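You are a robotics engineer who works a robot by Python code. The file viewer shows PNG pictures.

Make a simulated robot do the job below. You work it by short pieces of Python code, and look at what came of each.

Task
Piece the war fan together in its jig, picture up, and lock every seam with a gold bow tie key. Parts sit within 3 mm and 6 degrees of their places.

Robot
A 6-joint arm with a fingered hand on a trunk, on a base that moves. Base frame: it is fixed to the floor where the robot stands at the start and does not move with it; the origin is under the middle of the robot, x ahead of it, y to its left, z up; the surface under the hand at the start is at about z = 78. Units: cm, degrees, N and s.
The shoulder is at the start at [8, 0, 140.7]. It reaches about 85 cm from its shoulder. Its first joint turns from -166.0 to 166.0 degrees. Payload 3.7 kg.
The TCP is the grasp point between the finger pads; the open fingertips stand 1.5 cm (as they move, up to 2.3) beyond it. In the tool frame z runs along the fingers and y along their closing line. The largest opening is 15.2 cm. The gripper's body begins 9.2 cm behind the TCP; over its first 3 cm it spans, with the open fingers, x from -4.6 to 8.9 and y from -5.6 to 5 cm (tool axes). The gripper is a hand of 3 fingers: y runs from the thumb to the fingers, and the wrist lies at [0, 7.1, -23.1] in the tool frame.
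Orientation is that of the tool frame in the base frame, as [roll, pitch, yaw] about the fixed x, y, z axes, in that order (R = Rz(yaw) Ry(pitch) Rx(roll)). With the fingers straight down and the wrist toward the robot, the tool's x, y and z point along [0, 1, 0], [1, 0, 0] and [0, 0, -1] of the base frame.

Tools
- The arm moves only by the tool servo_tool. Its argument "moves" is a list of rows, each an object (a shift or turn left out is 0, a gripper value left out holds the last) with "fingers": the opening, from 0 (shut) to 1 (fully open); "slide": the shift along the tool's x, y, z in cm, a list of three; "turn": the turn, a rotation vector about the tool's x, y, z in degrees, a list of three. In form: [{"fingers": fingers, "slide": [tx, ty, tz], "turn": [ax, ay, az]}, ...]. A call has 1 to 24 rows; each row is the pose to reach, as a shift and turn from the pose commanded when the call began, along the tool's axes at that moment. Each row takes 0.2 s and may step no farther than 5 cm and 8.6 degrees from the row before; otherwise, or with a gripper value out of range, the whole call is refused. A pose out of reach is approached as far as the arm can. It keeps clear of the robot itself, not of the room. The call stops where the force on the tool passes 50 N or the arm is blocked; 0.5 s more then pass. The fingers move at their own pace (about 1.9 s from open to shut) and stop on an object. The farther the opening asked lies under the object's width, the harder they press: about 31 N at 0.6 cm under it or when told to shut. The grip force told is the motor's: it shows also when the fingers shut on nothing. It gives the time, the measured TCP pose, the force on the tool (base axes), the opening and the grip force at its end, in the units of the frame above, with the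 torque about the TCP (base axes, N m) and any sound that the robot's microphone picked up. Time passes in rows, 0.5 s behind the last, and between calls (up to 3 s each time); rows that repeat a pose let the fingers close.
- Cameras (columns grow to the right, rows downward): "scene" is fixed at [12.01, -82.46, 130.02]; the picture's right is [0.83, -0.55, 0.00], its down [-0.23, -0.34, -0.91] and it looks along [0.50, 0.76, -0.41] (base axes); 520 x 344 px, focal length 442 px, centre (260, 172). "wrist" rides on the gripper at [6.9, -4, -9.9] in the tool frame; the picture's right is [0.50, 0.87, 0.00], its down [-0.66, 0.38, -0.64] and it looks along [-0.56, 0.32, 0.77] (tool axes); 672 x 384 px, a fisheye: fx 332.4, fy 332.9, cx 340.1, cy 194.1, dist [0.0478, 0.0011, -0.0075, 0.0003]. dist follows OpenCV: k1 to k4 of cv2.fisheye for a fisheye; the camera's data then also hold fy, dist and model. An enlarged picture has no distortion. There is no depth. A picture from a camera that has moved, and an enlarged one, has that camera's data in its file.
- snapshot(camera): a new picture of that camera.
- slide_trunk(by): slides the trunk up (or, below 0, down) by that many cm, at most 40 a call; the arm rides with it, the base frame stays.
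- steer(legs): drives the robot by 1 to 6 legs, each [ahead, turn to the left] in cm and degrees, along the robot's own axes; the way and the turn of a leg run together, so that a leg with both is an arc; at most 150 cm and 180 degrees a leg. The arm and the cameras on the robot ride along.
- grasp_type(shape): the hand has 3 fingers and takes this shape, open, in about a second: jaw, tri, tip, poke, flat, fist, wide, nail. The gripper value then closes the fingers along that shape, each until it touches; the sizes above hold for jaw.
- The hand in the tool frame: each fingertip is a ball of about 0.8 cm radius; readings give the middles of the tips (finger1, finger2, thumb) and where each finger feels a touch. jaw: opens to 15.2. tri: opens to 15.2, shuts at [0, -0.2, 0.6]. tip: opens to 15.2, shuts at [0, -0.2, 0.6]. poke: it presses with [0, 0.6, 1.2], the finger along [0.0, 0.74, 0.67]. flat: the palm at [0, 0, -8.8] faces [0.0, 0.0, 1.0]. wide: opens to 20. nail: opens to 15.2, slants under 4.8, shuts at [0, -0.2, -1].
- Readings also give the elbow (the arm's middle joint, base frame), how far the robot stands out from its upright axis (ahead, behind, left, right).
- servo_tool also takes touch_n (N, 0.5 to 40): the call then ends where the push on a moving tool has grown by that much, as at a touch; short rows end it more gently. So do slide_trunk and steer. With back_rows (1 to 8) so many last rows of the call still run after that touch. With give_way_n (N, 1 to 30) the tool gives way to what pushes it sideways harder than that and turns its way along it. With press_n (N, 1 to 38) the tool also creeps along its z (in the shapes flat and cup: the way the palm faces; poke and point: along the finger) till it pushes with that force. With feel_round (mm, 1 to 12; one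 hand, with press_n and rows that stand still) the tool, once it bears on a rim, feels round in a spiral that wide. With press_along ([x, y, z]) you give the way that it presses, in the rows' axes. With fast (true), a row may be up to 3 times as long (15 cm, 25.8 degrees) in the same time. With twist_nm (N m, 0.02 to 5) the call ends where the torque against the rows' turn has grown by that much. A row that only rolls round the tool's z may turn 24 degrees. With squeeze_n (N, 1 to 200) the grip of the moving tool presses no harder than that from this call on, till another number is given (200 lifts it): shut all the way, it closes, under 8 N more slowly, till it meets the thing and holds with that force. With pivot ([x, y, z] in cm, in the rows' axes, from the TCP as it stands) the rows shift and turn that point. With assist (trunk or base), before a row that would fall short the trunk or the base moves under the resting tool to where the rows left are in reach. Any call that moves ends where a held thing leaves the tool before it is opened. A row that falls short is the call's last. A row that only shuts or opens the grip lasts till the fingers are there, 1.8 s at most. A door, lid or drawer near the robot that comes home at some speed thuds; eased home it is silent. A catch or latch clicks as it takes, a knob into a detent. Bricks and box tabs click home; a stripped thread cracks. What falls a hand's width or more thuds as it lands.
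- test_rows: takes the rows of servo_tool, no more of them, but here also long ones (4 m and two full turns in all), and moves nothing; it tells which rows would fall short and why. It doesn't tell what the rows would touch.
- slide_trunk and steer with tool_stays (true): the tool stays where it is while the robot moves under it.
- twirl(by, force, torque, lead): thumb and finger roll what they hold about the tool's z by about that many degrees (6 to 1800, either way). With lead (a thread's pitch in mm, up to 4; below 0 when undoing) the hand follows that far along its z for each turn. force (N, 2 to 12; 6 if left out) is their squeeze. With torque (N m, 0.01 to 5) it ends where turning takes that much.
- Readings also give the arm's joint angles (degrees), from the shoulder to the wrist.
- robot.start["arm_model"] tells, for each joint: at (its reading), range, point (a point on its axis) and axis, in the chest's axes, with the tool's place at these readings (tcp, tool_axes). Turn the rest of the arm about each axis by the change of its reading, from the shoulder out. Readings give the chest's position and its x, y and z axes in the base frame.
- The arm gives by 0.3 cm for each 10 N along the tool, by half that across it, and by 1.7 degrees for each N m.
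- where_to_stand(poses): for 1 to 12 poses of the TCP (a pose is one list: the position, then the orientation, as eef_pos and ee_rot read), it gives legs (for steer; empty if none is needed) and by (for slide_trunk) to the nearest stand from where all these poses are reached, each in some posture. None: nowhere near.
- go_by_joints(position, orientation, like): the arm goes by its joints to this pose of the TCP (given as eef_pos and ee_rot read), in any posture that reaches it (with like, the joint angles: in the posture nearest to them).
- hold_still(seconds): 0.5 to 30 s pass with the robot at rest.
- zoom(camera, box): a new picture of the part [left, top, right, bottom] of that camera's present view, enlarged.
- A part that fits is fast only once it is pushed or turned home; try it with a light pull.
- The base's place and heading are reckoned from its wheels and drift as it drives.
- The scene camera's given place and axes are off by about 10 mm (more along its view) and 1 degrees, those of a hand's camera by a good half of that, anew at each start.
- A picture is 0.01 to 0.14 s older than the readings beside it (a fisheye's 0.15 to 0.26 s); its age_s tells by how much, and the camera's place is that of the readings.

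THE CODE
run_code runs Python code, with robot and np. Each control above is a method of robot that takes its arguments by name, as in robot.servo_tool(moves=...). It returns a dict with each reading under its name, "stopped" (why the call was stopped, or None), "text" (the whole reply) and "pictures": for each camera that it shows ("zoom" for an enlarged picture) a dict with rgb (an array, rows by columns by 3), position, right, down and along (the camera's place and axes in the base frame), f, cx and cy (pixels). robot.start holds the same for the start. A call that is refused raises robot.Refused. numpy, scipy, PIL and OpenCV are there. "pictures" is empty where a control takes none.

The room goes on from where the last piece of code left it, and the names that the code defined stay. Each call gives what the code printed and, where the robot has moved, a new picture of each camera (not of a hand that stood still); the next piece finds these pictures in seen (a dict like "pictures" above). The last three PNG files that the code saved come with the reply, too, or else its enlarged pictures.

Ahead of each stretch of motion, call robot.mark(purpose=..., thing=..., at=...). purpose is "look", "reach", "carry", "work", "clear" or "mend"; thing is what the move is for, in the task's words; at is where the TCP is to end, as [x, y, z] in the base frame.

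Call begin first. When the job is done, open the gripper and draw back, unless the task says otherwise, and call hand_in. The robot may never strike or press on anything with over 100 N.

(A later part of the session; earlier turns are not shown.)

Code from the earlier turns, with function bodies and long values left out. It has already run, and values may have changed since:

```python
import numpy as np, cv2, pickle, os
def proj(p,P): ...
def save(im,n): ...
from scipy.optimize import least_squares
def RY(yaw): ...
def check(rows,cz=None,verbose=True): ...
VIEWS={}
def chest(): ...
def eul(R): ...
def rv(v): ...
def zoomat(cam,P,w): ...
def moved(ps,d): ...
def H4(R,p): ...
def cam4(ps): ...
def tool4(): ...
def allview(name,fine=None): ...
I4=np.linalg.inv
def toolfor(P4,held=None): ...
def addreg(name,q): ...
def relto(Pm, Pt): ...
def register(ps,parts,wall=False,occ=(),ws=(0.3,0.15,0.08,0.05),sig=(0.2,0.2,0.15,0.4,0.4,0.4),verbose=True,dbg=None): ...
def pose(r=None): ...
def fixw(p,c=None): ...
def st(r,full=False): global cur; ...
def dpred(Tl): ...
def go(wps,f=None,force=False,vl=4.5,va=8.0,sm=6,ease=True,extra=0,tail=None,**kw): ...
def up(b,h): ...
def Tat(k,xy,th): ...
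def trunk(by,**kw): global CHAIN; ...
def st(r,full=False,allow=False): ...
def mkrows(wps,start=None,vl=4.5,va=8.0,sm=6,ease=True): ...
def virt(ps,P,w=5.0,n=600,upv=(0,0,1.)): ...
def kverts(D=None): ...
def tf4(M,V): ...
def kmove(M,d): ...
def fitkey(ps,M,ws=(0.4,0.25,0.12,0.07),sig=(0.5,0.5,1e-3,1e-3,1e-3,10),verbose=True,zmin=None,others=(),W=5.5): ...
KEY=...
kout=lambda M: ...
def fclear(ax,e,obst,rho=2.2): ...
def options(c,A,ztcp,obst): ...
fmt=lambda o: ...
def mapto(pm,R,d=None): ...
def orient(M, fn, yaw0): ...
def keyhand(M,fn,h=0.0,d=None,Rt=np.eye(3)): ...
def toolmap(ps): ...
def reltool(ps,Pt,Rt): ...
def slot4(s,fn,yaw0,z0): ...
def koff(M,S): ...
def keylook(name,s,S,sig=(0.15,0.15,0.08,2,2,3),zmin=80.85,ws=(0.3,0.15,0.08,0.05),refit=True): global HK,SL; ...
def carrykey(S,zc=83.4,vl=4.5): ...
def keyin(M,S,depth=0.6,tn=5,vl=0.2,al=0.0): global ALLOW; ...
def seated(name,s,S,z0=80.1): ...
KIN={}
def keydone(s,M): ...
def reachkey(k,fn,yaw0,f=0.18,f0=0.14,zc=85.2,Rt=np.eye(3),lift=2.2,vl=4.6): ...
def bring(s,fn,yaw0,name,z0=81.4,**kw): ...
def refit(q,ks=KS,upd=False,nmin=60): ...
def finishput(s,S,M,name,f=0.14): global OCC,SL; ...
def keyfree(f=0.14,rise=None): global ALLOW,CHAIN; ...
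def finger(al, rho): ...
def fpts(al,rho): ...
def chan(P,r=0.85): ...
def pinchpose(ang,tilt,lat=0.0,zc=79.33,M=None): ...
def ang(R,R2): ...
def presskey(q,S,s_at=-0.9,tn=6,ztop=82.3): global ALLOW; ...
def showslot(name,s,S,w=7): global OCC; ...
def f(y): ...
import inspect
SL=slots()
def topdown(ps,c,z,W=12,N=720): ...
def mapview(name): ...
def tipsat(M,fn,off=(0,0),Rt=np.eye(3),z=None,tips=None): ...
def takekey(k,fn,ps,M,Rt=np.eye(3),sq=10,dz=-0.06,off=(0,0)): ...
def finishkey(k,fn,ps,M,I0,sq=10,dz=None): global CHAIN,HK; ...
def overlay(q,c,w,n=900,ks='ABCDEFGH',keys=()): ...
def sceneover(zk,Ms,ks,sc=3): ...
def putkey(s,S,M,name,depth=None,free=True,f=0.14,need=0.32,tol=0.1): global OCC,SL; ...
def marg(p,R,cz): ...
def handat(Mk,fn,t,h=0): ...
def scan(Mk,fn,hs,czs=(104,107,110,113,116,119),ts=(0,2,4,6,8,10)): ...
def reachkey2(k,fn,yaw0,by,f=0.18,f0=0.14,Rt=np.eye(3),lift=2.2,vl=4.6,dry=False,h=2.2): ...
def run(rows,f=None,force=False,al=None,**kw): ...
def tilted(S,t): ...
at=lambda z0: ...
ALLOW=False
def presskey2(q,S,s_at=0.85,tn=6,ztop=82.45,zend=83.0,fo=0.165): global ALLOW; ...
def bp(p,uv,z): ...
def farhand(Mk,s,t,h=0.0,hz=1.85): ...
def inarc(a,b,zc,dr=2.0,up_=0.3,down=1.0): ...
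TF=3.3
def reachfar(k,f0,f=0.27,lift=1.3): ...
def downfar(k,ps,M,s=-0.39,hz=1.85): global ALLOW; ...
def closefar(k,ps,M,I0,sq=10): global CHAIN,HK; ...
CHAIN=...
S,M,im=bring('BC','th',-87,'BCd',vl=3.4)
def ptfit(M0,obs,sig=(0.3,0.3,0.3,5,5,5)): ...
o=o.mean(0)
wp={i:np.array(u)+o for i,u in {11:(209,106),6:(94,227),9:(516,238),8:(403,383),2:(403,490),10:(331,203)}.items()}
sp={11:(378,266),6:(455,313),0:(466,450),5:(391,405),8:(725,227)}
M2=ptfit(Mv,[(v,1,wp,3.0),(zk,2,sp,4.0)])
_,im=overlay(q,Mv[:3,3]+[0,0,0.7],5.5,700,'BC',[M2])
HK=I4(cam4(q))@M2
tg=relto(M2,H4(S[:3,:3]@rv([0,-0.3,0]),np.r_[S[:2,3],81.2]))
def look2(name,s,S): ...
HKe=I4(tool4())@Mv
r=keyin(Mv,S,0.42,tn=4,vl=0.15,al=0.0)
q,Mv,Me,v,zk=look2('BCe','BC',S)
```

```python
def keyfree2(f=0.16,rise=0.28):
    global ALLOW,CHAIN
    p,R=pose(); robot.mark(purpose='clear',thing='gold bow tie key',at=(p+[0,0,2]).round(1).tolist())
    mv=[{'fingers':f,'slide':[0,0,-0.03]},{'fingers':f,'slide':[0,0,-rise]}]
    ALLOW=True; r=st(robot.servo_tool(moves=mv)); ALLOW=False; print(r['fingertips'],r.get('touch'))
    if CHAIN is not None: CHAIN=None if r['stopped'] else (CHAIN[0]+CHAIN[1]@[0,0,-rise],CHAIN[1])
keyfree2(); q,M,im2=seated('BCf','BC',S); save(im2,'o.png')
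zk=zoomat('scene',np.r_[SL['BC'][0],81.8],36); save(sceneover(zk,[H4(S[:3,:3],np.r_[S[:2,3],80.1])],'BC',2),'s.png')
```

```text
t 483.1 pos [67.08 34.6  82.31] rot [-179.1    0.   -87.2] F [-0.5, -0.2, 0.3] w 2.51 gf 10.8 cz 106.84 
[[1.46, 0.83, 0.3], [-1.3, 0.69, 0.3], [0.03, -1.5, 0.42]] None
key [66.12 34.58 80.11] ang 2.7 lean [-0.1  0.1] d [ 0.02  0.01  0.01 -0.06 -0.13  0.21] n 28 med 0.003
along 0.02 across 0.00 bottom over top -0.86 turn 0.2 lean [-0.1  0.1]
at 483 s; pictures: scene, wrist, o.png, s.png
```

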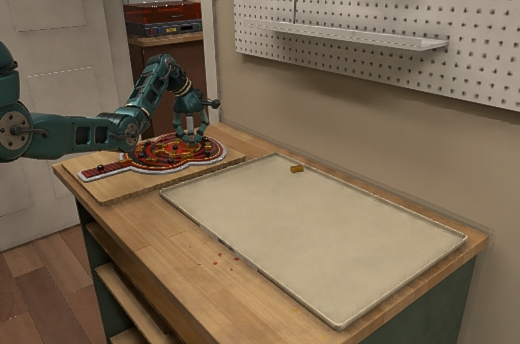

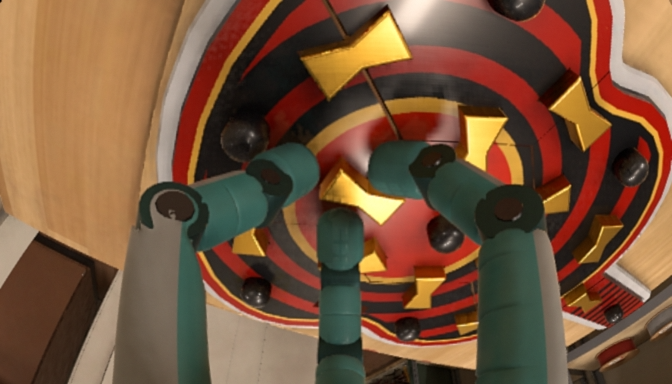

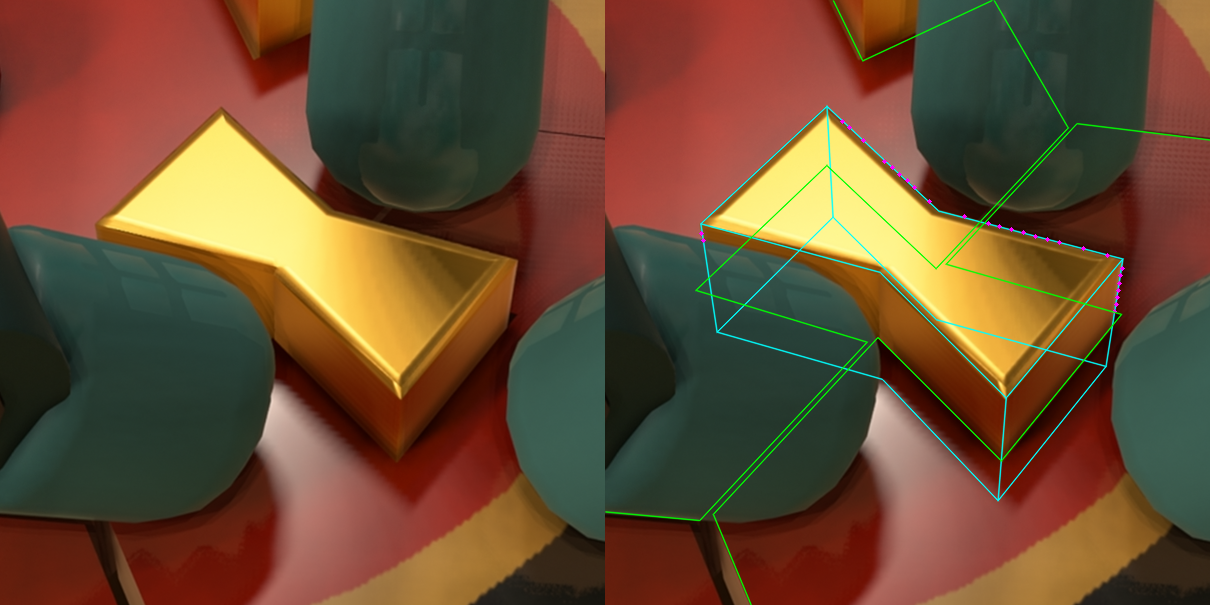

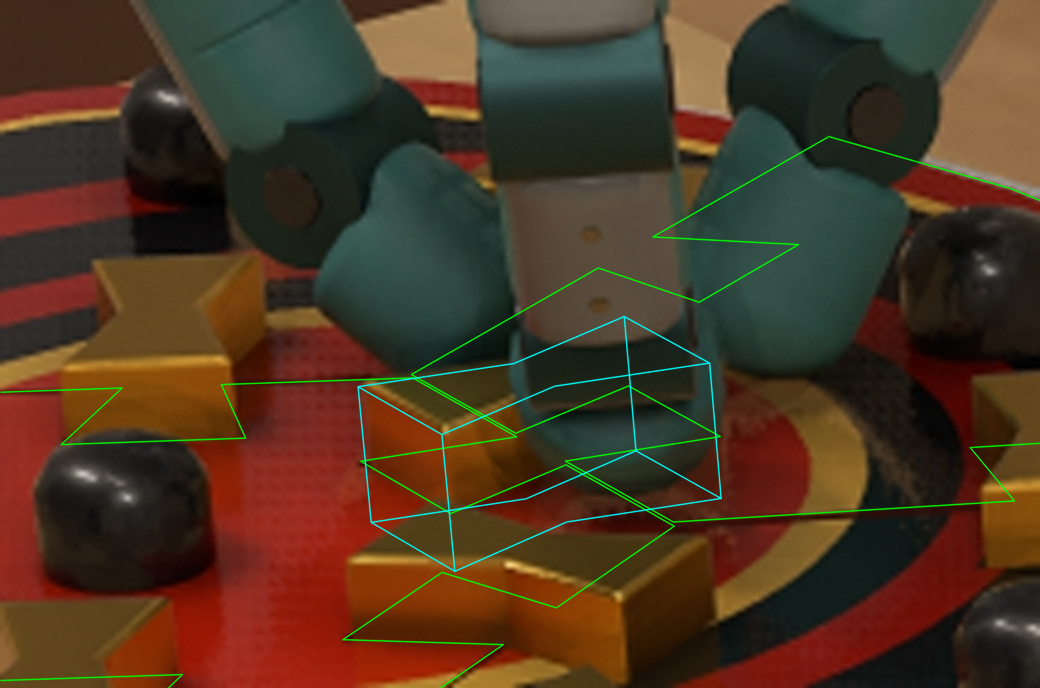

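```python
keydone('BC',M); r=robot.snapshot(camera='wrist'); print([k for k in r if k!='pictures']); print(r['text'])
```

```text
['stopped', 'text', 'taken']
taken
at 483 s; pictures: none, as the robot has not moved
```

```python
def reachfar(k,f0,f=0.27,lift=1.3):
    c,R=farhand(KEY[k],-0.55,TF,2.2); hv=(mapto(c,R),R); a=pose()
    rows=mkrows([up(a,lift)],vl=1.0,ease=False); n0=len(rows); rows+=mkrows(inarc(rows[-1],hv,85.3,dr=0.5),start=rows[-1],vl=4.6,va=8.2); rows+=[rows[-1]]
    robot.mark(purpose='reach',thing='gold bow tie key',at=(hv[0]-[0,0,2.2]).round(1).tolist())
    run(rows,[f0]*(n0+1)+[f]*(len(rows)-n0-1),al=0.0); print(cur['fingertips'],cur.get('touch'))
    ps=moved(allview('k%da'%k,[200,0,480,280]),dpred(tool4()))
    M,I=fitkey(ps,KEY[k],sig=(0.5,0.5,0.12,1e-3,1e-3,10),others=[KEY[j] for j in KEY if j!=k]); print(tf4(I4(M),toolmap(ps)[:3,3]).round(2))
    im,px=topdown(ps,np.array(M[:2,3])+[1,0],79.6+M[2,3]-78.57,W=10,N=605); cv2.polylines(im,[px(kout(M)).round().astype(np.int32)],True,(0,255,255),1)
    save(np.hstack([I['im'],im]),'o.png'); return ps,M,I
TF=3.6; KEY[2]=H4(KEY[2][:3,:3],KEY[2][:3,3]+[-0.08,-0.05,0.03])
ps,M,I=reachfar(2,0.19,f=0.29,lift=2.3)
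zk=zoomat('scene',np.array([62,34,81.5]),110); save(sceneover(zk,[],'',2),'s.png')
```

```text
rows 15 margin 3.7 Dmax 59.7 elbow z 95 jump 4 q_end [  -6.   73.    0.   35.  -14.  -67. -160.]
t 486.5 pos [82.43  4.09 82.67] rot [-176.7    0.  -103.2] F [0.5, 0.3, 0.0] w 4.46 gf 0.0 cz 106.85 
  err [-0.06  0.07  0.01] [0.1 0.3 0.4] | chain [ 0.47  0.04 -0.22] [-0.1  0.2  0.4] [-5.7, 73.5, 0.0, 34.5, -14.0, -66.9, -160.4]
[[2.63, 1.51, 0.55], [-2.53, 1.42, 0.59], [0.01, -3.14, 0.55]] None
key [82.97  3.91 78.53] ang -13.3 lean [-0. -0.] d [ 0.02  0.17 -0.02  0.   -0.    0.36] n 80 med 0.006
[-0.61 -0.11  4.08]
at 486 s; pictures: scene, wrist, o.png, s.png
```

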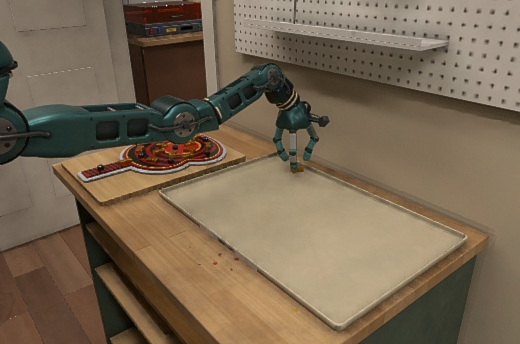

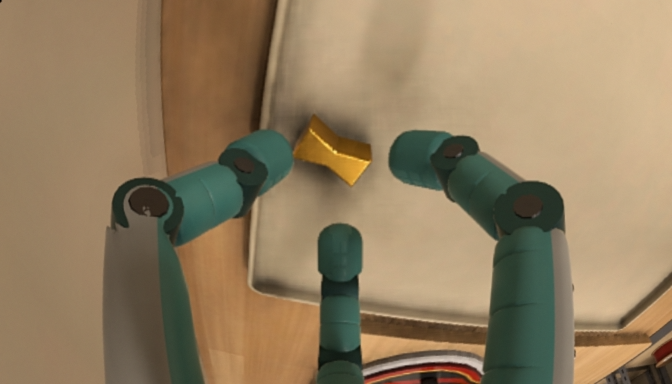

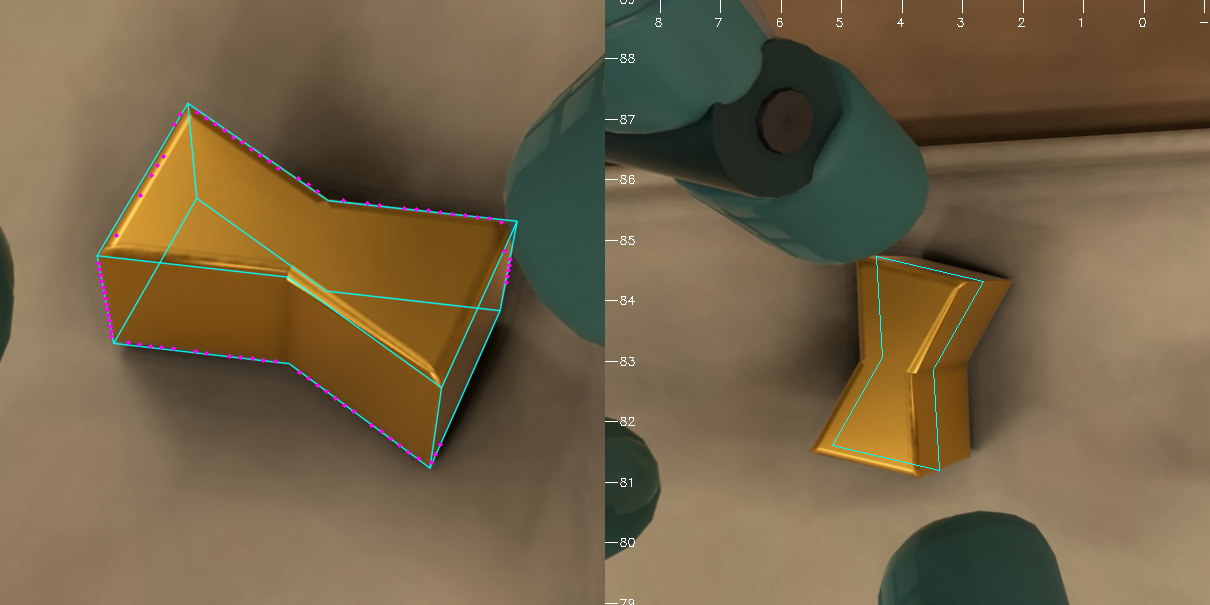

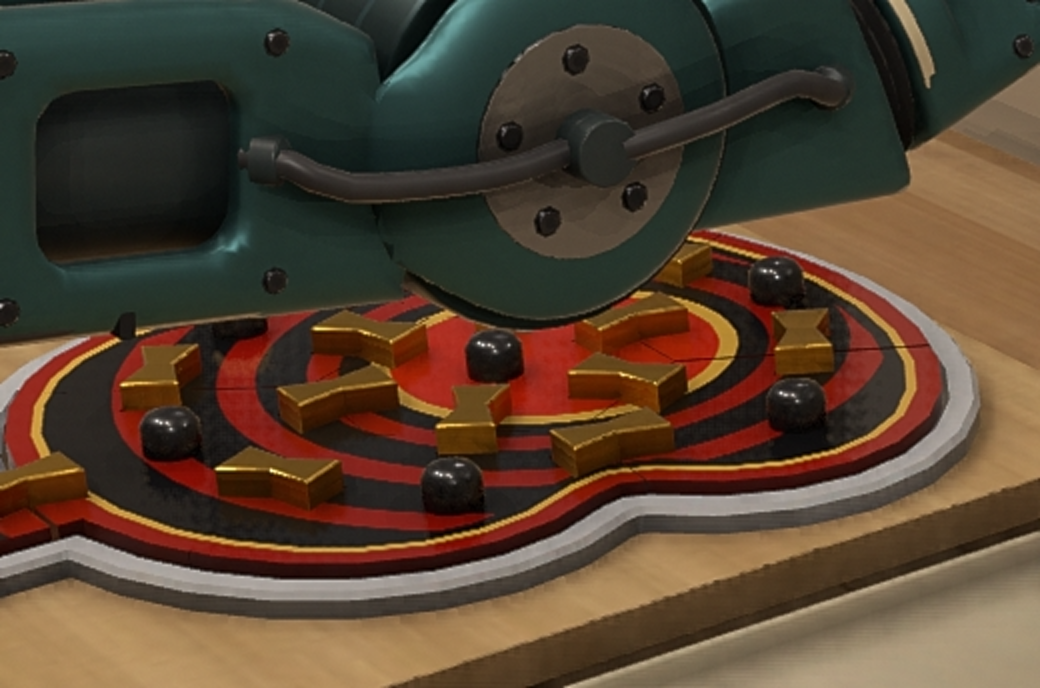

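```python
ps,M,I0=downfar(2,ps,M,s=-0.62,hz=1.85)
```

```text
(np.float64(3.2699868405291355), np.float64(99.36581613086886), np.float64(59.76628406074978))
rows 7 margin 3.3 Dmax 59.8 elbow z 99 jump 1 q_end [  -6.   72.    0.   34.  -15.  -64. -160.]
t 487.9 pos [82.5  4.1 80.5] rot [-176.2   -0.2 -103.8] F [0.3, -0.1, 0.7] w 4.5 gf 0.1 cz 106.84 
  err [ 0.05 -0.1   0.05] [-0.1 -0.2 -0.5] | chain [ 0.46 -0.06 -0.14] [-0.1 -0.1 -0.2] [-5.9, 71.4, 0.0, 34.4, -15.1, -64.5, -159.0]
[[2.63, 1.51, 0.55], [-2.53, 1.42, 0.59], [0.01, -3.14, 0.55]] None
key [83.01  3.82 78.48] ang -13.7 lean [-0. -0.] d [ 0.04 -0.09 -0.05 -0.    0.   -0.43] n 84 med 0.003
hand in key [-0.61 -0.01  1.94]
at 488 s; pictures: scene, wrist, o.png
```

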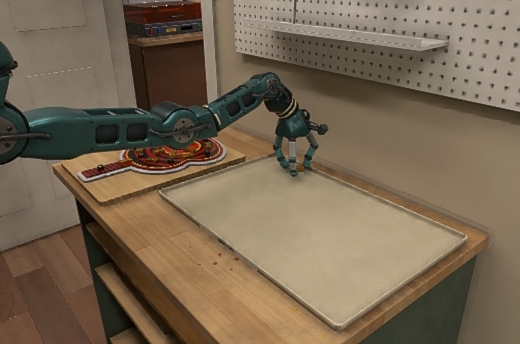

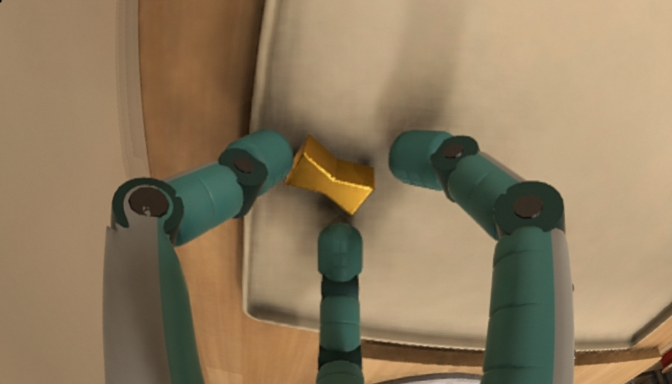

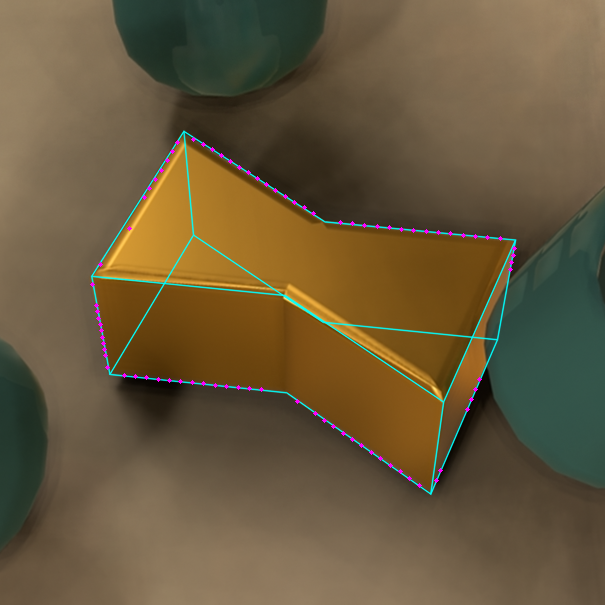

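```python
def closefar(k,ps,M,I0,sq=10,hz=1.88):
    global HK,CHAIN
    oth=[KEY[j] for j in KEY if j!=k]; h=tf4(I4(M),toolmap(ps)[:3,3]); sl=[float(0.85*h[1]),0,float(h[2]-hz)]
    mv=[{'slide':sl,'fingers':0}]*5; r=st(robot.servo_tool(moves=mv,squeeze_n=sq)); print(r['fingertips'],r.get('touch'))
    if CHAIN is not None: CHAIN=(CHAIN[0]+CHAIN[1]@sl,CHAIN[1])
    ps=moved(allview('k%dc'%k,[200,0,480,280]),dpred(tool4())); G=toolmap(ps)
    Mp=H4(M[:3,:3]@rv([0,-1.5,0]),np.r_[G[:2,3]-(M[:3,:3]@[0.95,-0.1,0])[:2],M[2,3]+0.04])
    M,I=fitkey(ps,Mp,ws=(0.4,0.25,0.12,0.07),sig=(0.3,0.3,0.06,2,2,5),others=oth)
    HK=I4(cam4(ps))@M; h=tf4(I4(M),G[:3,3]); print('hand in key',h.round(2)); save(np.hstack([I['v']['rgb'],I['im']]),'o.png'); return ps,M
ps,M=closefar(2,ps,M,I0)
```

```text
t 490.5 pos [82.59  4.1  80.36] rot [-176.1   -0.2 -103.8] F [0.13, -0.23, 0.36] w 1.07 gf 10.1 cz 106.84 
[[1.22, 0.68, 0.45], [-1.16, 0.6, 0.66], [0.0, -1.14, 0.56]] [[0.71, 0.59, 0.57], [-0.56, 0.53, 0.6], [-0.04, -0.52, 0.53]]
key [81.51  4.27 78.5 ] ang -13.3 lean [-0.8 -0.1] d [-0.09 -0.02 -0.02  0.46  0.64  0.45] n 28 med 0.009
hand in key [ 1.07 -0.07  1.76]
at 491 s; pictures: scene, wrist, o.png
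```

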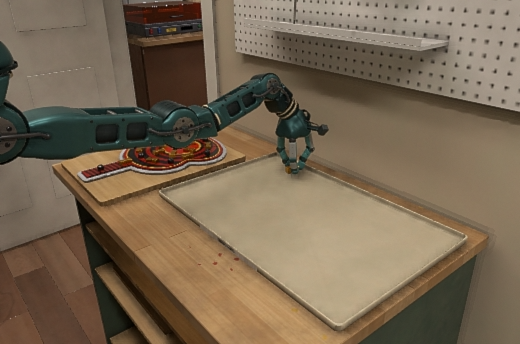

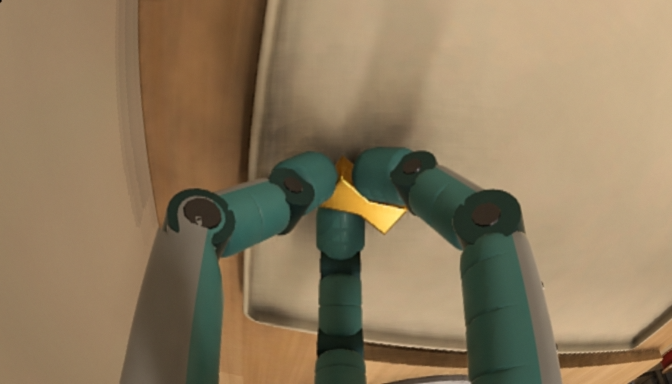

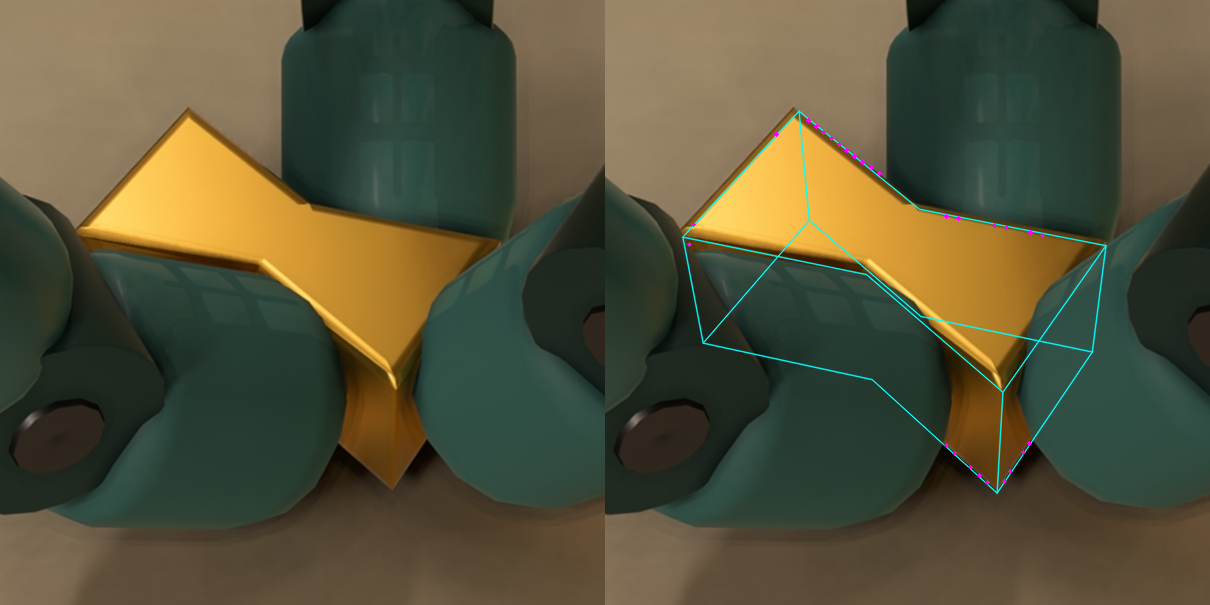

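```python
KEY.pop(2); S=slot4('FG','th',-87,81.4); b=toolfor(S,HK); a=pose()
robot.mark(purpose='carry',thing='gold bow tie key',at=(b[0]-[0,0,0.9]).round(1).tolist())
rows=mkrows([up(a,2.0)],vl=1.0,ease=False); rows+=mkrows(inarc(rows[-1],b,85.5,dr=0.5,up_=0.8,down=1.2),start=rows[-1],vl=3.6,va=8); rows+=[rows[-1]]
r=run(rows,al=0.1); print(r['fingertips'],r.get('touch'))
HKe=I4(tool4())@cam4(moved([fixw(VIEWS['k2c']['ps'][0])],dpred(tool4())))@HK
q,Mv,Me,v,zk=look2('FGd','FG',S); OCC=[(kout(Mv),Mv[2,3]+1.6)]; refit(q,'FG')
```

```text
rows 20 margin 3.3 Dmax 59.8 elbow z 98 jump 3 q_end [ -48.   69.    0.   46.  -29.  -83. -140.]
t 494.9 pos [62.42 43.29 83.4 ] rot [-177.    -0.2  -87.4] F [0.4, 0.1, -0.6] w 1.07 gf 9.8 cz 106.84 
  err [ 0.04 -0.07  0.17] [0.3 0.  0.1] | chain [ 0.64 -0.07 -0.14] [ 0.1 -0.  -0.1] [-47.5, 68.9, 0.0, 46.9, -29.1, -83.4, -140.3]
[[1.22, 0.68, 0.45], [-1.16, 0.6, 0.66], [0.0, -1.14, 0.56]] [[0.65, 0.6, 0.47], [-0.43, 0.49, 0.63], [-0.03, -0.41, 0.47]]
reg [-0.04 -0.05 -0.   -0.05 -0.03 -0.01]
cam along -0.01 across -0.13 bottom over top 0.59 turn 0.1 lean [-0.  -0.2]
fk  along 0.03 across -0.07 bottom over top 0.60 turn 0.1 lean [ 0.  -0.3]
F [0.12 0.04 0.11] 24 | G [-0.    0.    0.08] 92 |
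at 495 s; pictures: scene, wrist, o.png, s.png
```

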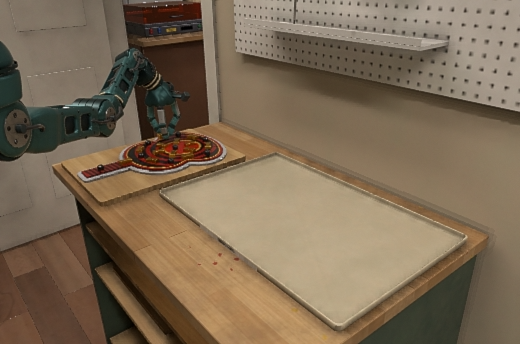

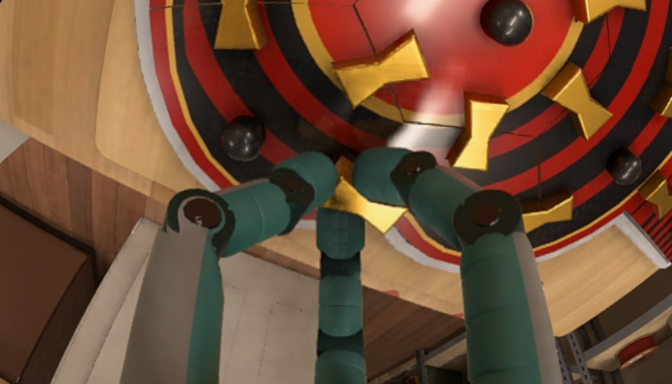

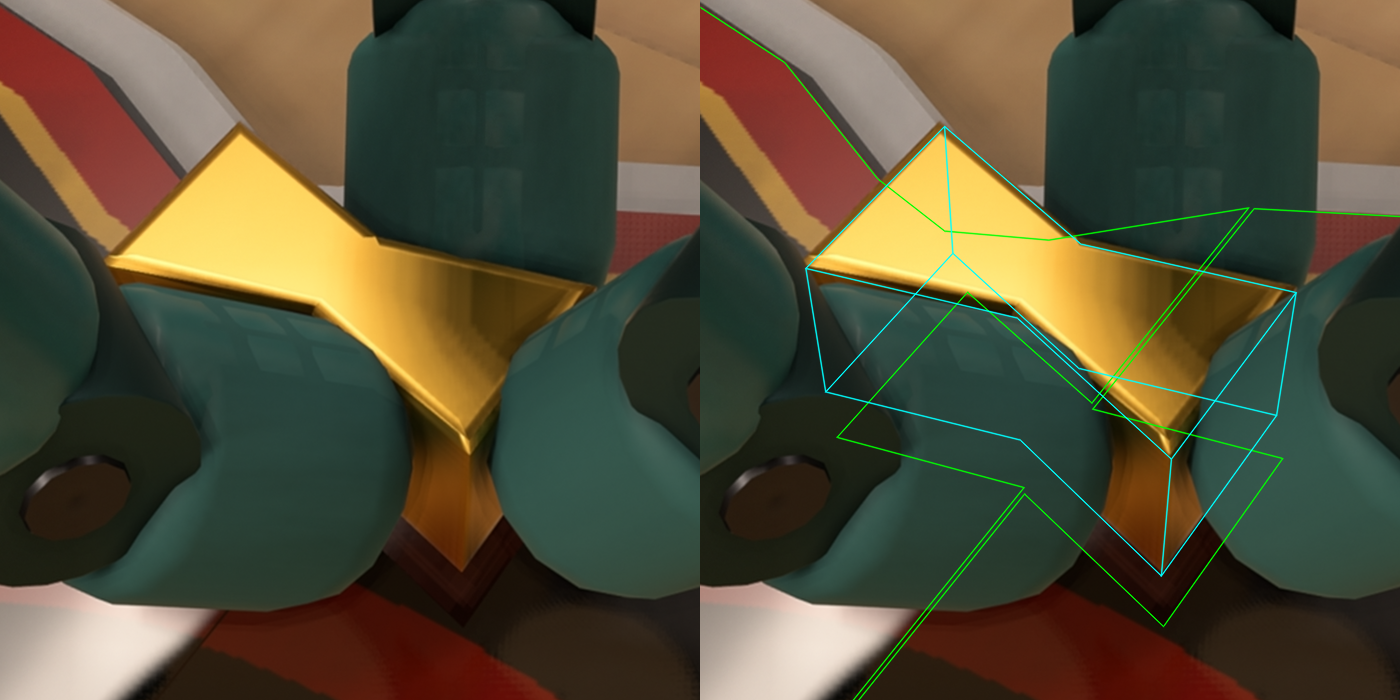

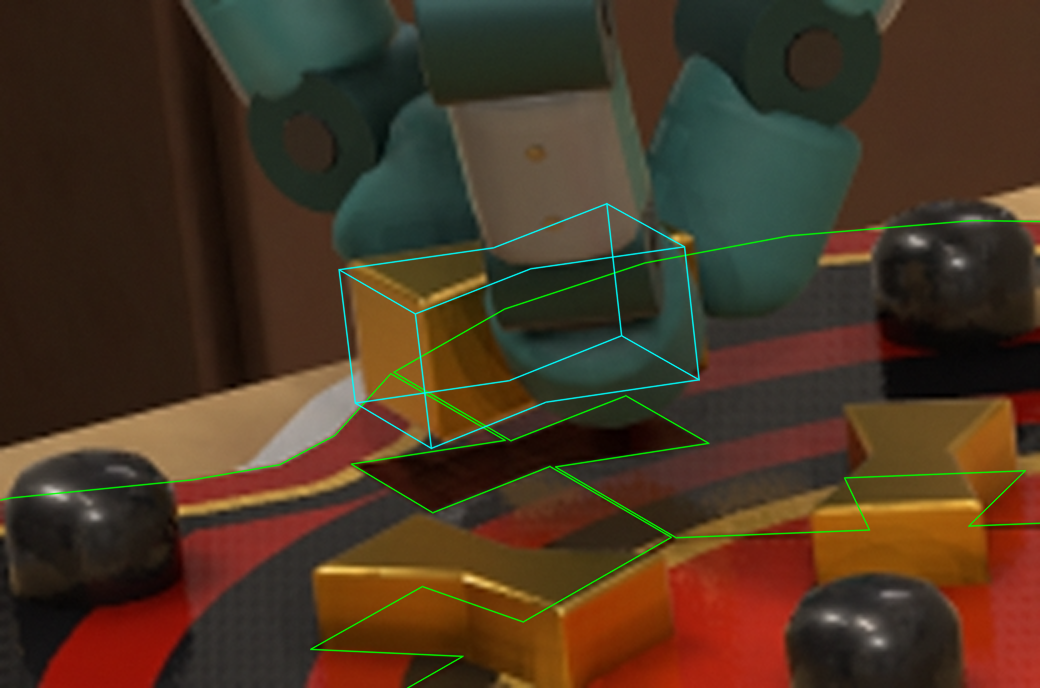

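```python
wp={11:(240,121),6:(106,262),9:(598,284),8:(470,454),2:(461,573),10:(377,237)}
sp={i:np.array(u)-[2,1] for i,u in {11:(346,260),6:(423,303),0:(434,437),5:(361,393),8:(693,238),2:(707,367)}.items()}
M2=ptfit(Mv,[(v,1,wp,3.0),(zk,2,sp,4.0)]); print(koff(M2,S)); HK=I4(cam4(q))@M2; HKe=I4(tool4())@M2
hz=tf4(I4(M2),toolmap(q)[:3,3]); print(hz.round(2)); assert np.linalg.norm((M2-S)[:2,3])<0.3
robot.mark(purpose='work',thing='gold bow tie key',at=(pose()[0]-[0,0,1.05]).round(1).tolist())
r=keyin(M2,S,0.42,tn=4,vl=0.18,al=0.0); q,Mv,Me,v,zk=look2('FGe','FG',S)
```

```text
[ 0.03 -0.06  0.15  0.07 -0.23  0.03] [ 0.6 -0.5 -1.5  0.3 -0.2  0.6  0.4  0.   0.3 -0.   0.8  0.2 -0.4 -0.2
 -0.5  0.2  0.8  0.2  0.  -0.1 -0.8 -0.7 -0.5  0.3]
along 0.03 across -0.19 bottom over top 0.74 turn 0.1 lean [-0.2 -0.3]
[ 1.05 -0.01  1.61]
rows 8 margin 9.6 Dmax 58.5 elbow z 98 jump 1 q_end [ -48.   69.    0.   45.  -29.  -82. -139.]
t 496.7 pos [62.3  43.6  82.39] rot [-177.3   -0.5  -87.4] F [-0.7, -0.1, 2.6] w 1.08 gf 9.7 cz 106.85 
  err [-0.1   0.12  0.16] [-0.   0.   0.1] | chain [0.54 0.04 0.02] [ 0.1 -0.   0.1] [-47.8, 69.0, 0.0, 44.4, -29.4, -81.8, -139.1]
[[1.22, 0.68, 0.45], [-1.11, 0.56, 0.49], [0.0, -1.14, 0.56]] [[0.7, 0.57, 0.62], [-0.55, 0.64, 0.66], [0.01, -0.45, 0.48]] None
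reg [ 0.03 -0.11 -0.04 -0.07 -0.02 -0.04]
cam along -0.02 across 0.05 bottom over top -0.30 turn 0.1 lean [0.  0.1]
fk  along -0.09 across 0.12 bottom over top -0.26 turn 0.1 lean [0. 0.]
at 497 s; pictures: scene, wrist, o.png, s.png
```

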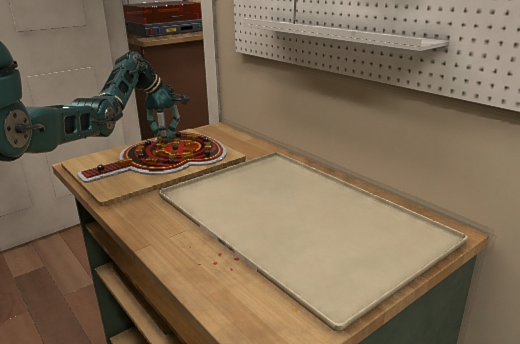

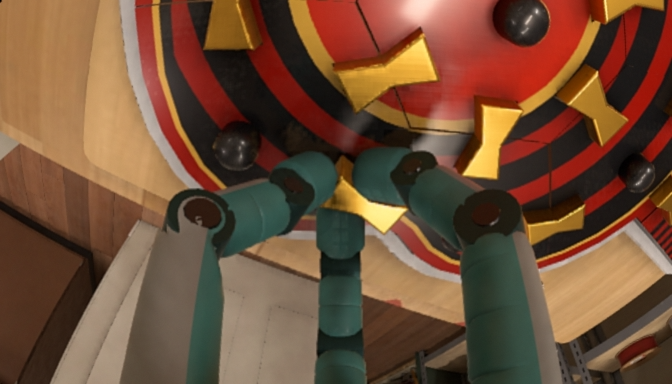

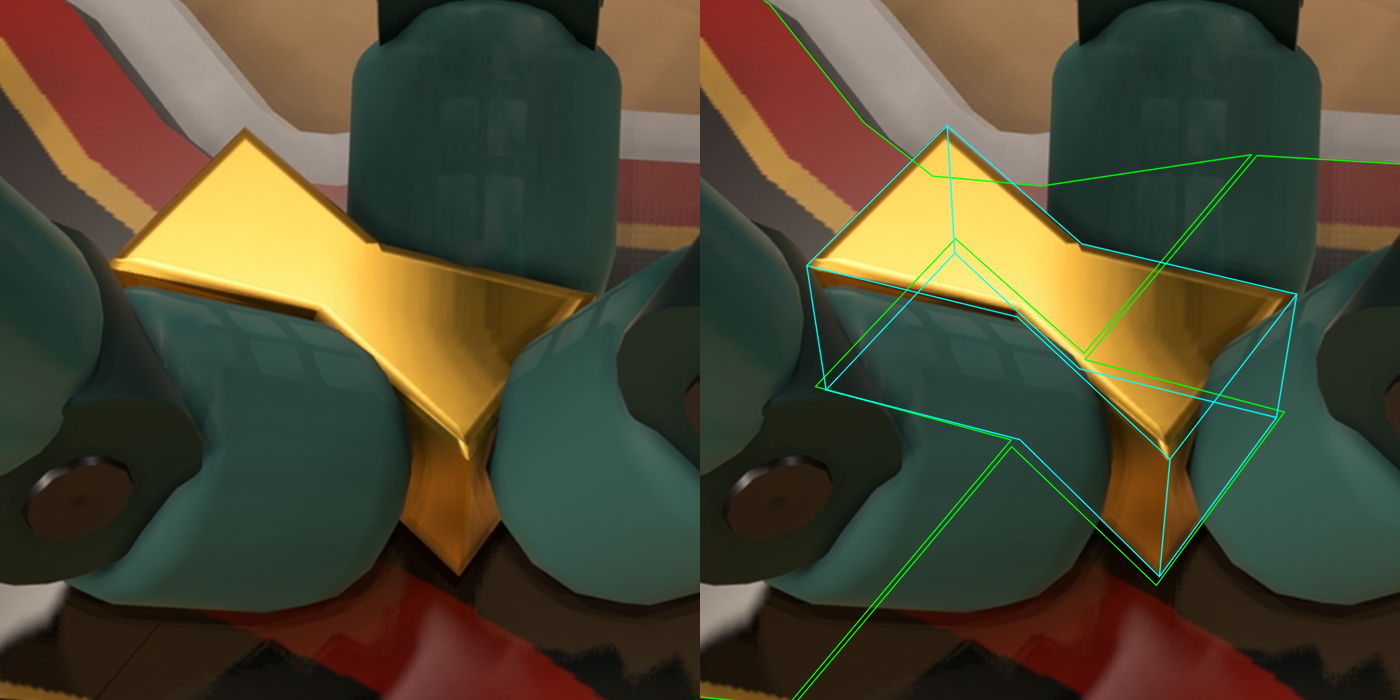

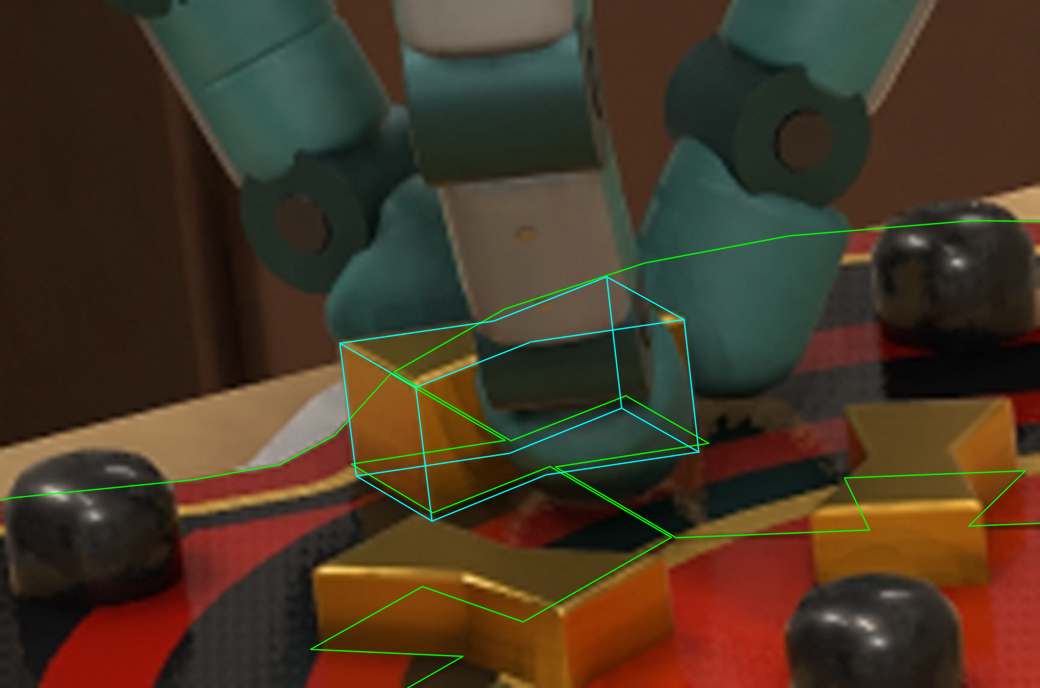

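```python
keyfree2(0.17,0.32); q,M,im2=seated('FGf','FG',S); save(im2,'o.png')
zk=zoomat('scene',np.r_[SL['FG'][0],81.8],36); save(sceneover(zk,[H4(S[:3,:3],np.r_[S[:2,3],80.1])],'FG',2),'s.png')
```

```text
t 498.4 pos [62.28 43.57 82.6 ] rot [-177.3   -0.5  -87.4] F [-1.0, -0.3, 0.9] w 2.93 gf 0.0 cz 106.84 
[[2.17, 1.27, 0.72], [-2.2, 1.17, 0.63], [-0.01, -2.1, 0.59]] [None, [-1.76, 1.62, 1.66], None]
key [61.35 43.47 80.08] ang 3.1 lean [0.5 0.2] d [-0.01 -0.04 -0.02 -0.16  0.51  0.07] n 38 med 0.005
along -0.02 across -0.04 bottom over top -0.89 turn 0.1 lean [0.5 0.1]
at 498 s; pictures: scene, wrist, o.png, s.png
```

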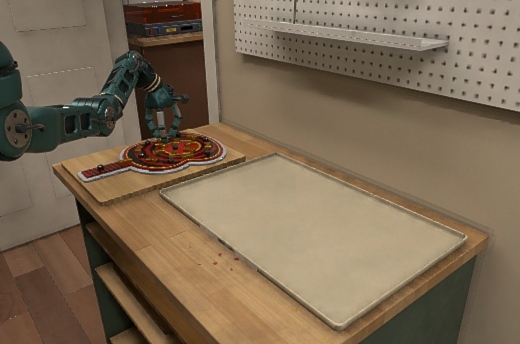

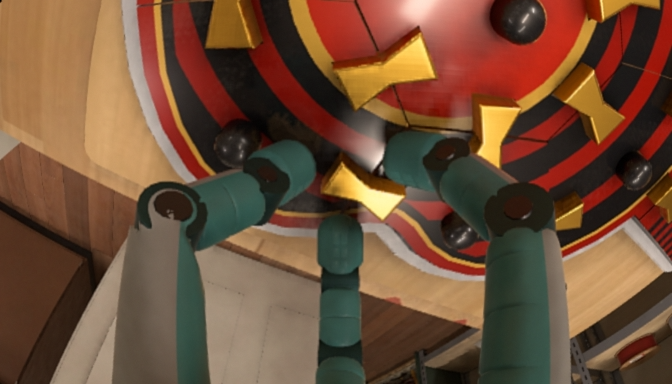

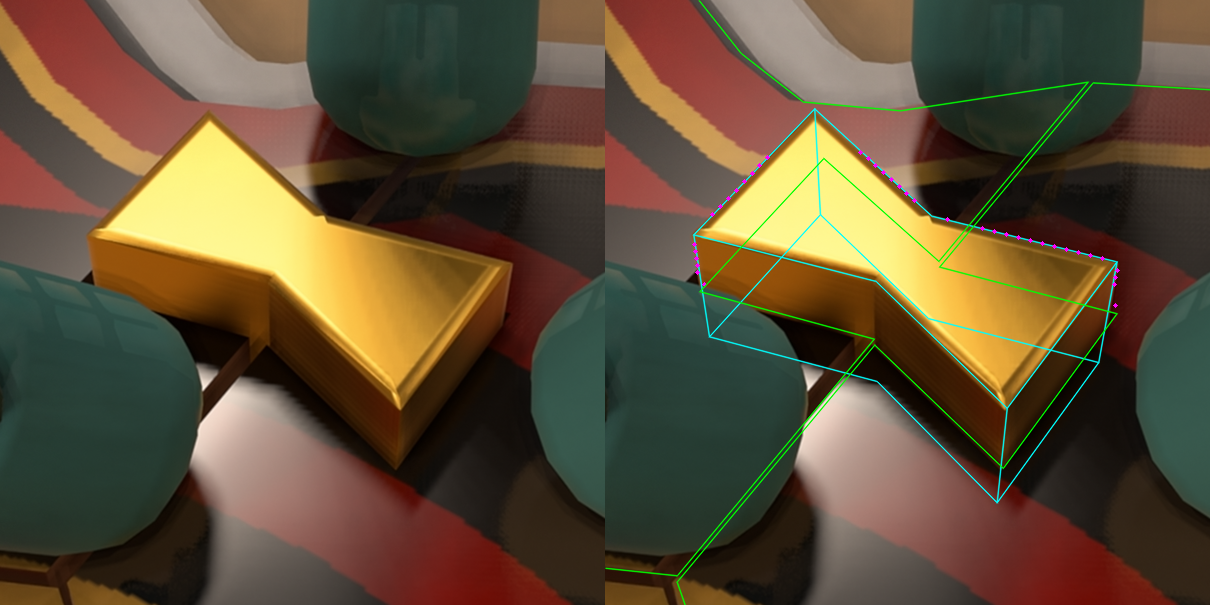

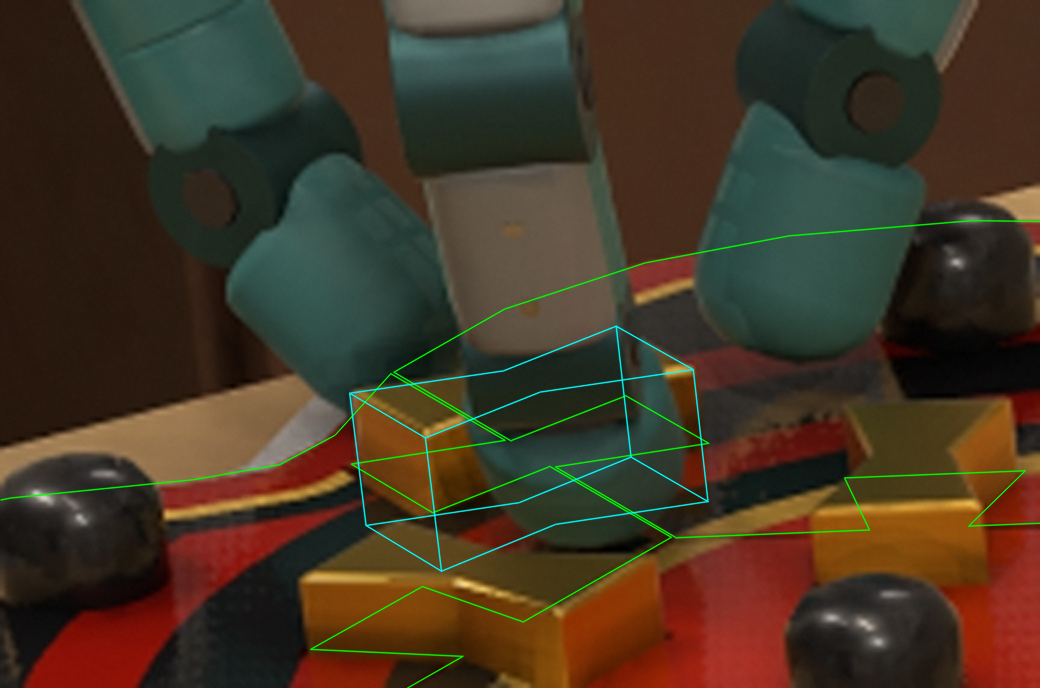

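```python
keydone('FG',M); a=pose()
tg=(np.array([57.5,30.0,90.0]),RY(-87))
rows=mkrows([up(a,2.4)],vl=1.0,ease=False); n0=len(rows); rows+=mkrows([up(a,4.5),(np.array([60.0,37,89.5]),RY(-87)),tg],start=rows[-1],vl=4.0,va=8)
print(check(rows),[round(marg(*r,chest()[2])[0]) for r in rows],[round(marg(*r,chest()[2])[1]) for r in rows])
```

```text
rows 9 margin -0.5 Dmax 58.5 elbow z 92 jump 14 q_end [ -40.   58.    0.   94.  -25. -116. -162.]
(np.float64(-0.5044304492319327), np.float64(91.66502579014555), np.float64(13.94530689458297)) [10, 10, 10, 11, 19, 12, 5, 1, -1] [98, 99, 99, 100, 97, 96, 94, 92, 92]
at 498 s; pictures: none, as the robot has not moved
```

```python
tg=(np.array([60.5,31.5,87.5]),RY(-90))
rows=mkrows([up(a,2.4)],vl=1.0,ease=False); n0=len(rows); rows+=mkrows([up(a,4.0),(np.array([61.5,38,87.3]),RY(-88)),tg],start=rows[-1],vl=2.2,va=8)
m_,ez_,j_=check(rows); assert m_>2
robot.mark(purpose='clear',thing='war fan',at=(tg[0]+[0,0,16]).round(1).tolist())
run(rows,[0.19]*(n0+1)+[1.0]*(len(rows)-n0-1)); trunk(16); print(cur['text'])
```

```text
rows 13 margin 7.5 Dmax 58.5 elbow z 92 jump 7 q_end [ -39.   59.    0.   84.  -25. -107. -156.]
rows 13 margin 7.5 Dmax 58.5 elbow z 92 jump 7 q_end [ -39.   59.    0.   84.  -25. -107. -156.]
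t 501.4 pos [60.75 31.42 87.36] rot [-179.7    0.   -90.1] F [0.2, 0.8, 0.1] w 15.17 gf 0.1 cz 106.85 
  err [ 0.25 -0.08 -0.14] [ 0.  -0.3 -0.1] | chain [ 0.52 -0.08 -0.19] [ 0.  -0.3 -0. ] [-39.0, 58.4, 0.0, 83.5, -25.2, -106.9, -156.0]
t 503.9 pos [ 60.7   31.48 103.22] rot [-179.7   -0.   -89.9] F [-0.2, -0.3, -0.2] w 15.17 gf 0.1 cz 122.59 
time: 503.9
eef_pos: [60.55, 31.44, 103.24]
ee_rot: [-179.6, 0.0, -90.1]
wrist_force: [-0.2, -0.3, -0.2]
torque: [0.0, 0.0, -0.03]
gripper_width: 15.17
grip_force: 0.1
shape: tip
fingertips: [[7.4, 4.16, 0.52], [-7.32, 4.18, 0.58], [0.04, -8.42, 0.59]]
joint angles: [-39.1, 58.6, 0.0, 83.4, -25.2, -107.0, -156.1]
elbow: [38.87, 19.52, 107.68]
trunk travel left (down, up): [-58.7, 25.3]
robot x, y, heading: [6.8, 0.14, 0.3]
stands out: [63.2, 26.8, 40.0, 30.4]
chest position: [6.88, 0.04, 122.59]
chest axes: [[1.0, 0.0005, -0.0003], [-0.0005, 1.0, -0.0002], [0.0003, 0.0002, 1.0]]
at 504 s; pictures: scene, wrist
```

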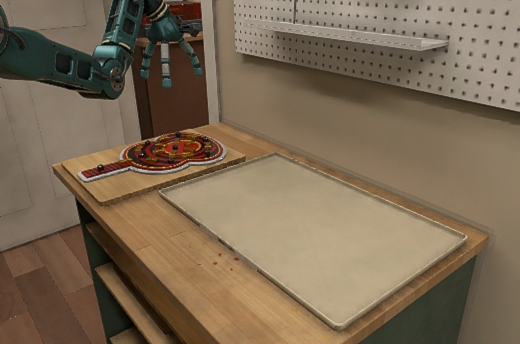

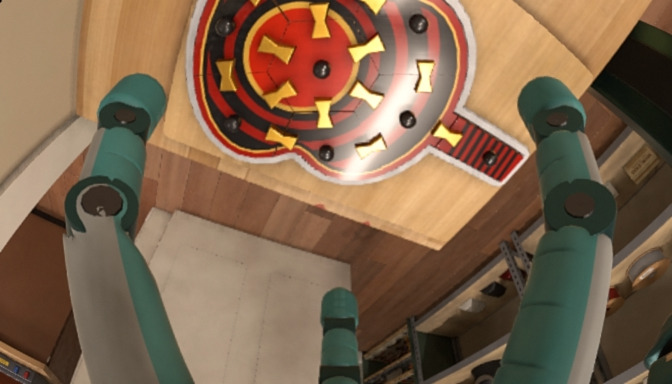

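```python
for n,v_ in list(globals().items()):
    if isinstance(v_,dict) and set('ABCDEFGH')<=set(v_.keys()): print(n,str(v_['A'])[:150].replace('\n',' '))
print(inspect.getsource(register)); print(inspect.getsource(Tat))
ps=moved(allview('end',[160,0,540,200]),dpred(tool4())); OCC=[]
q,d=register(ps,list('ABCDEFGH'),wall=True,occ=[],ws=(0.6,0.4,0.25,0.15,0.1),verbose=True)
v,im=overlay(q,np.array([56,35,80.8]),46,1400,'ABCDEFGH',list(KIN.values())); save(v['rgb'][250:1100],'o.png'); save(im[250:1100],'e.png')
zk=zoomat('scene',np.array([55,34,81]),170); save(cv2.resize(zk['rgb'],None,fx=2.5,fy=2.5,interpolation=cv2.INTER_CUBIC),'s.png')
```

```text
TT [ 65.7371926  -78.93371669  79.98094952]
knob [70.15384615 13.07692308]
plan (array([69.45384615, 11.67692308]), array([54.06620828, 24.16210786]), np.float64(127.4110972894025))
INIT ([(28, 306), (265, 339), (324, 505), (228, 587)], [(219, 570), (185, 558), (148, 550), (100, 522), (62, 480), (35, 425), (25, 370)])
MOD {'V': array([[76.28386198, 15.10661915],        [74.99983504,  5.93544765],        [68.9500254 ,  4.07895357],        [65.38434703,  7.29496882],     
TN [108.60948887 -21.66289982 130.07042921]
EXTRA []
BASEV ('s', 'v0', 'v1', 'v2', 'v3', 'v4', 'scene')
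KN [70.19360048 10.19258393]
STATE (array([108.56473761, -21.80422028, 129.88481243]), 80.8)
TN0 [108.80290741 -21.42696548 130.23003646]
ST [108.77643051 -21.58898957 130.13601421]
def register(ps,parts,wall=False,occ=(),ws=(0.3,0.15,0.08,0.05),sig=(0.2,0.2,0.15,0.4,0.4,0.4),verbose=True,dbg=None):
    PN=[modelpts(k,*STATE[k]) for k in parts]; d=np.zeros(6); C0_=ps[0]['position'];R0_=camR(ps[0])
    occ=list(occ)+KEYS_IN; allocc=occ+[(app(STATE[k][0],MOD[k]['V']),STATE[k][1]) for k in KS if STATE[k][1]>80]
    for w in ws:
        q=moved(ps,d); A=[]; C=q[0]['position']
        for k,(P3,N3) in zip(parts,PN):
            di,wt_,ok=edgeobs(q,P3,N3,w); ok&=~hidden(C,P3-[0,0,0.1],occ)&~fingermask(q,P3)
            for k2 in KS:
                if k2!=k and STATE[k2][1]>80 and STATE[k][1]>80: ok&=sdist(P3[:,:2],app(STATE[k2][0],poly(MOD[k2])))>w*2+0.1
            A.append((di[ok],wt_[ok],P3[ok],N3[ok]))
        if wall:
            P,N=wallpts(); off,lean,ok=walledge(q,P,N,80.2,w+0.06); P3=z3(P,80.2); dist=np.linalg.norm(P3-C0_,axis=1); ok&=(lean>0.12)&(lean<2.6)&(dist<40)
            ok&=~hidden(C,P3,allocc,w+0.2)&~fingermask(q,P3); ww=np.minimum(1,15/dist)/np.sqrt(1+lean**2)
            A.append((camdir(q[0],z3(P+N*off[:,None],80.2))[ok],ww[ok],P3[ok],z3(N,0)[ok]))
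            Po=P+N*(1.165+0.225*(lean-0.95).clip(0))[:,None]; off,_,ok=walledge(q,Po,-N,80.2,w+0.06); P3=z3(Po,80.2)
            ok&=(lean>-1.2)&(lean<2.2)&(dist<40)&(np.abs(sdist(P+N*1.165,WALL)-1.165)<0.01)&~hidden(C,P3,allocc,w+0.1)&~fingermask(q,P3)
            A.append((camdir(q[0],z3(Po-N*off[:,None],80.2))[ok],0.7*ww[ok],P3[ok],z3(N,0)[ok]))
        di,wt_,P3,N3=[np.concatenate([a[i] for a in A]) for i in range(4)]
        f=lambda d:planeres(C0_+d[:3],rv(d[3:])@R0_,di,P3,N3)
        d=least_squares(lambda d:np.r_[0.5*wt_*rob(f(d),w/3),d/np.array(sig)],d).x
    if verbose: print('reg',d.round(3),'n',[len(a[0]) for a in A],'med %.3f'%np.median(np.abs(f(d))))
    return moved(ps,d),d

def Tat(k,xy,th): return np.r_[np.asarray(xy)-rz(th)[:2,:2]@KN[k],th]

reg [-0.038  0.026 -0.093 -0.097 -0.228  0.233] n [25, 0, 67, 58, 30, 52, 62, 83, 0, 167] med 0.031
at 504 s; pictures: o.png, e.png, s.png
```

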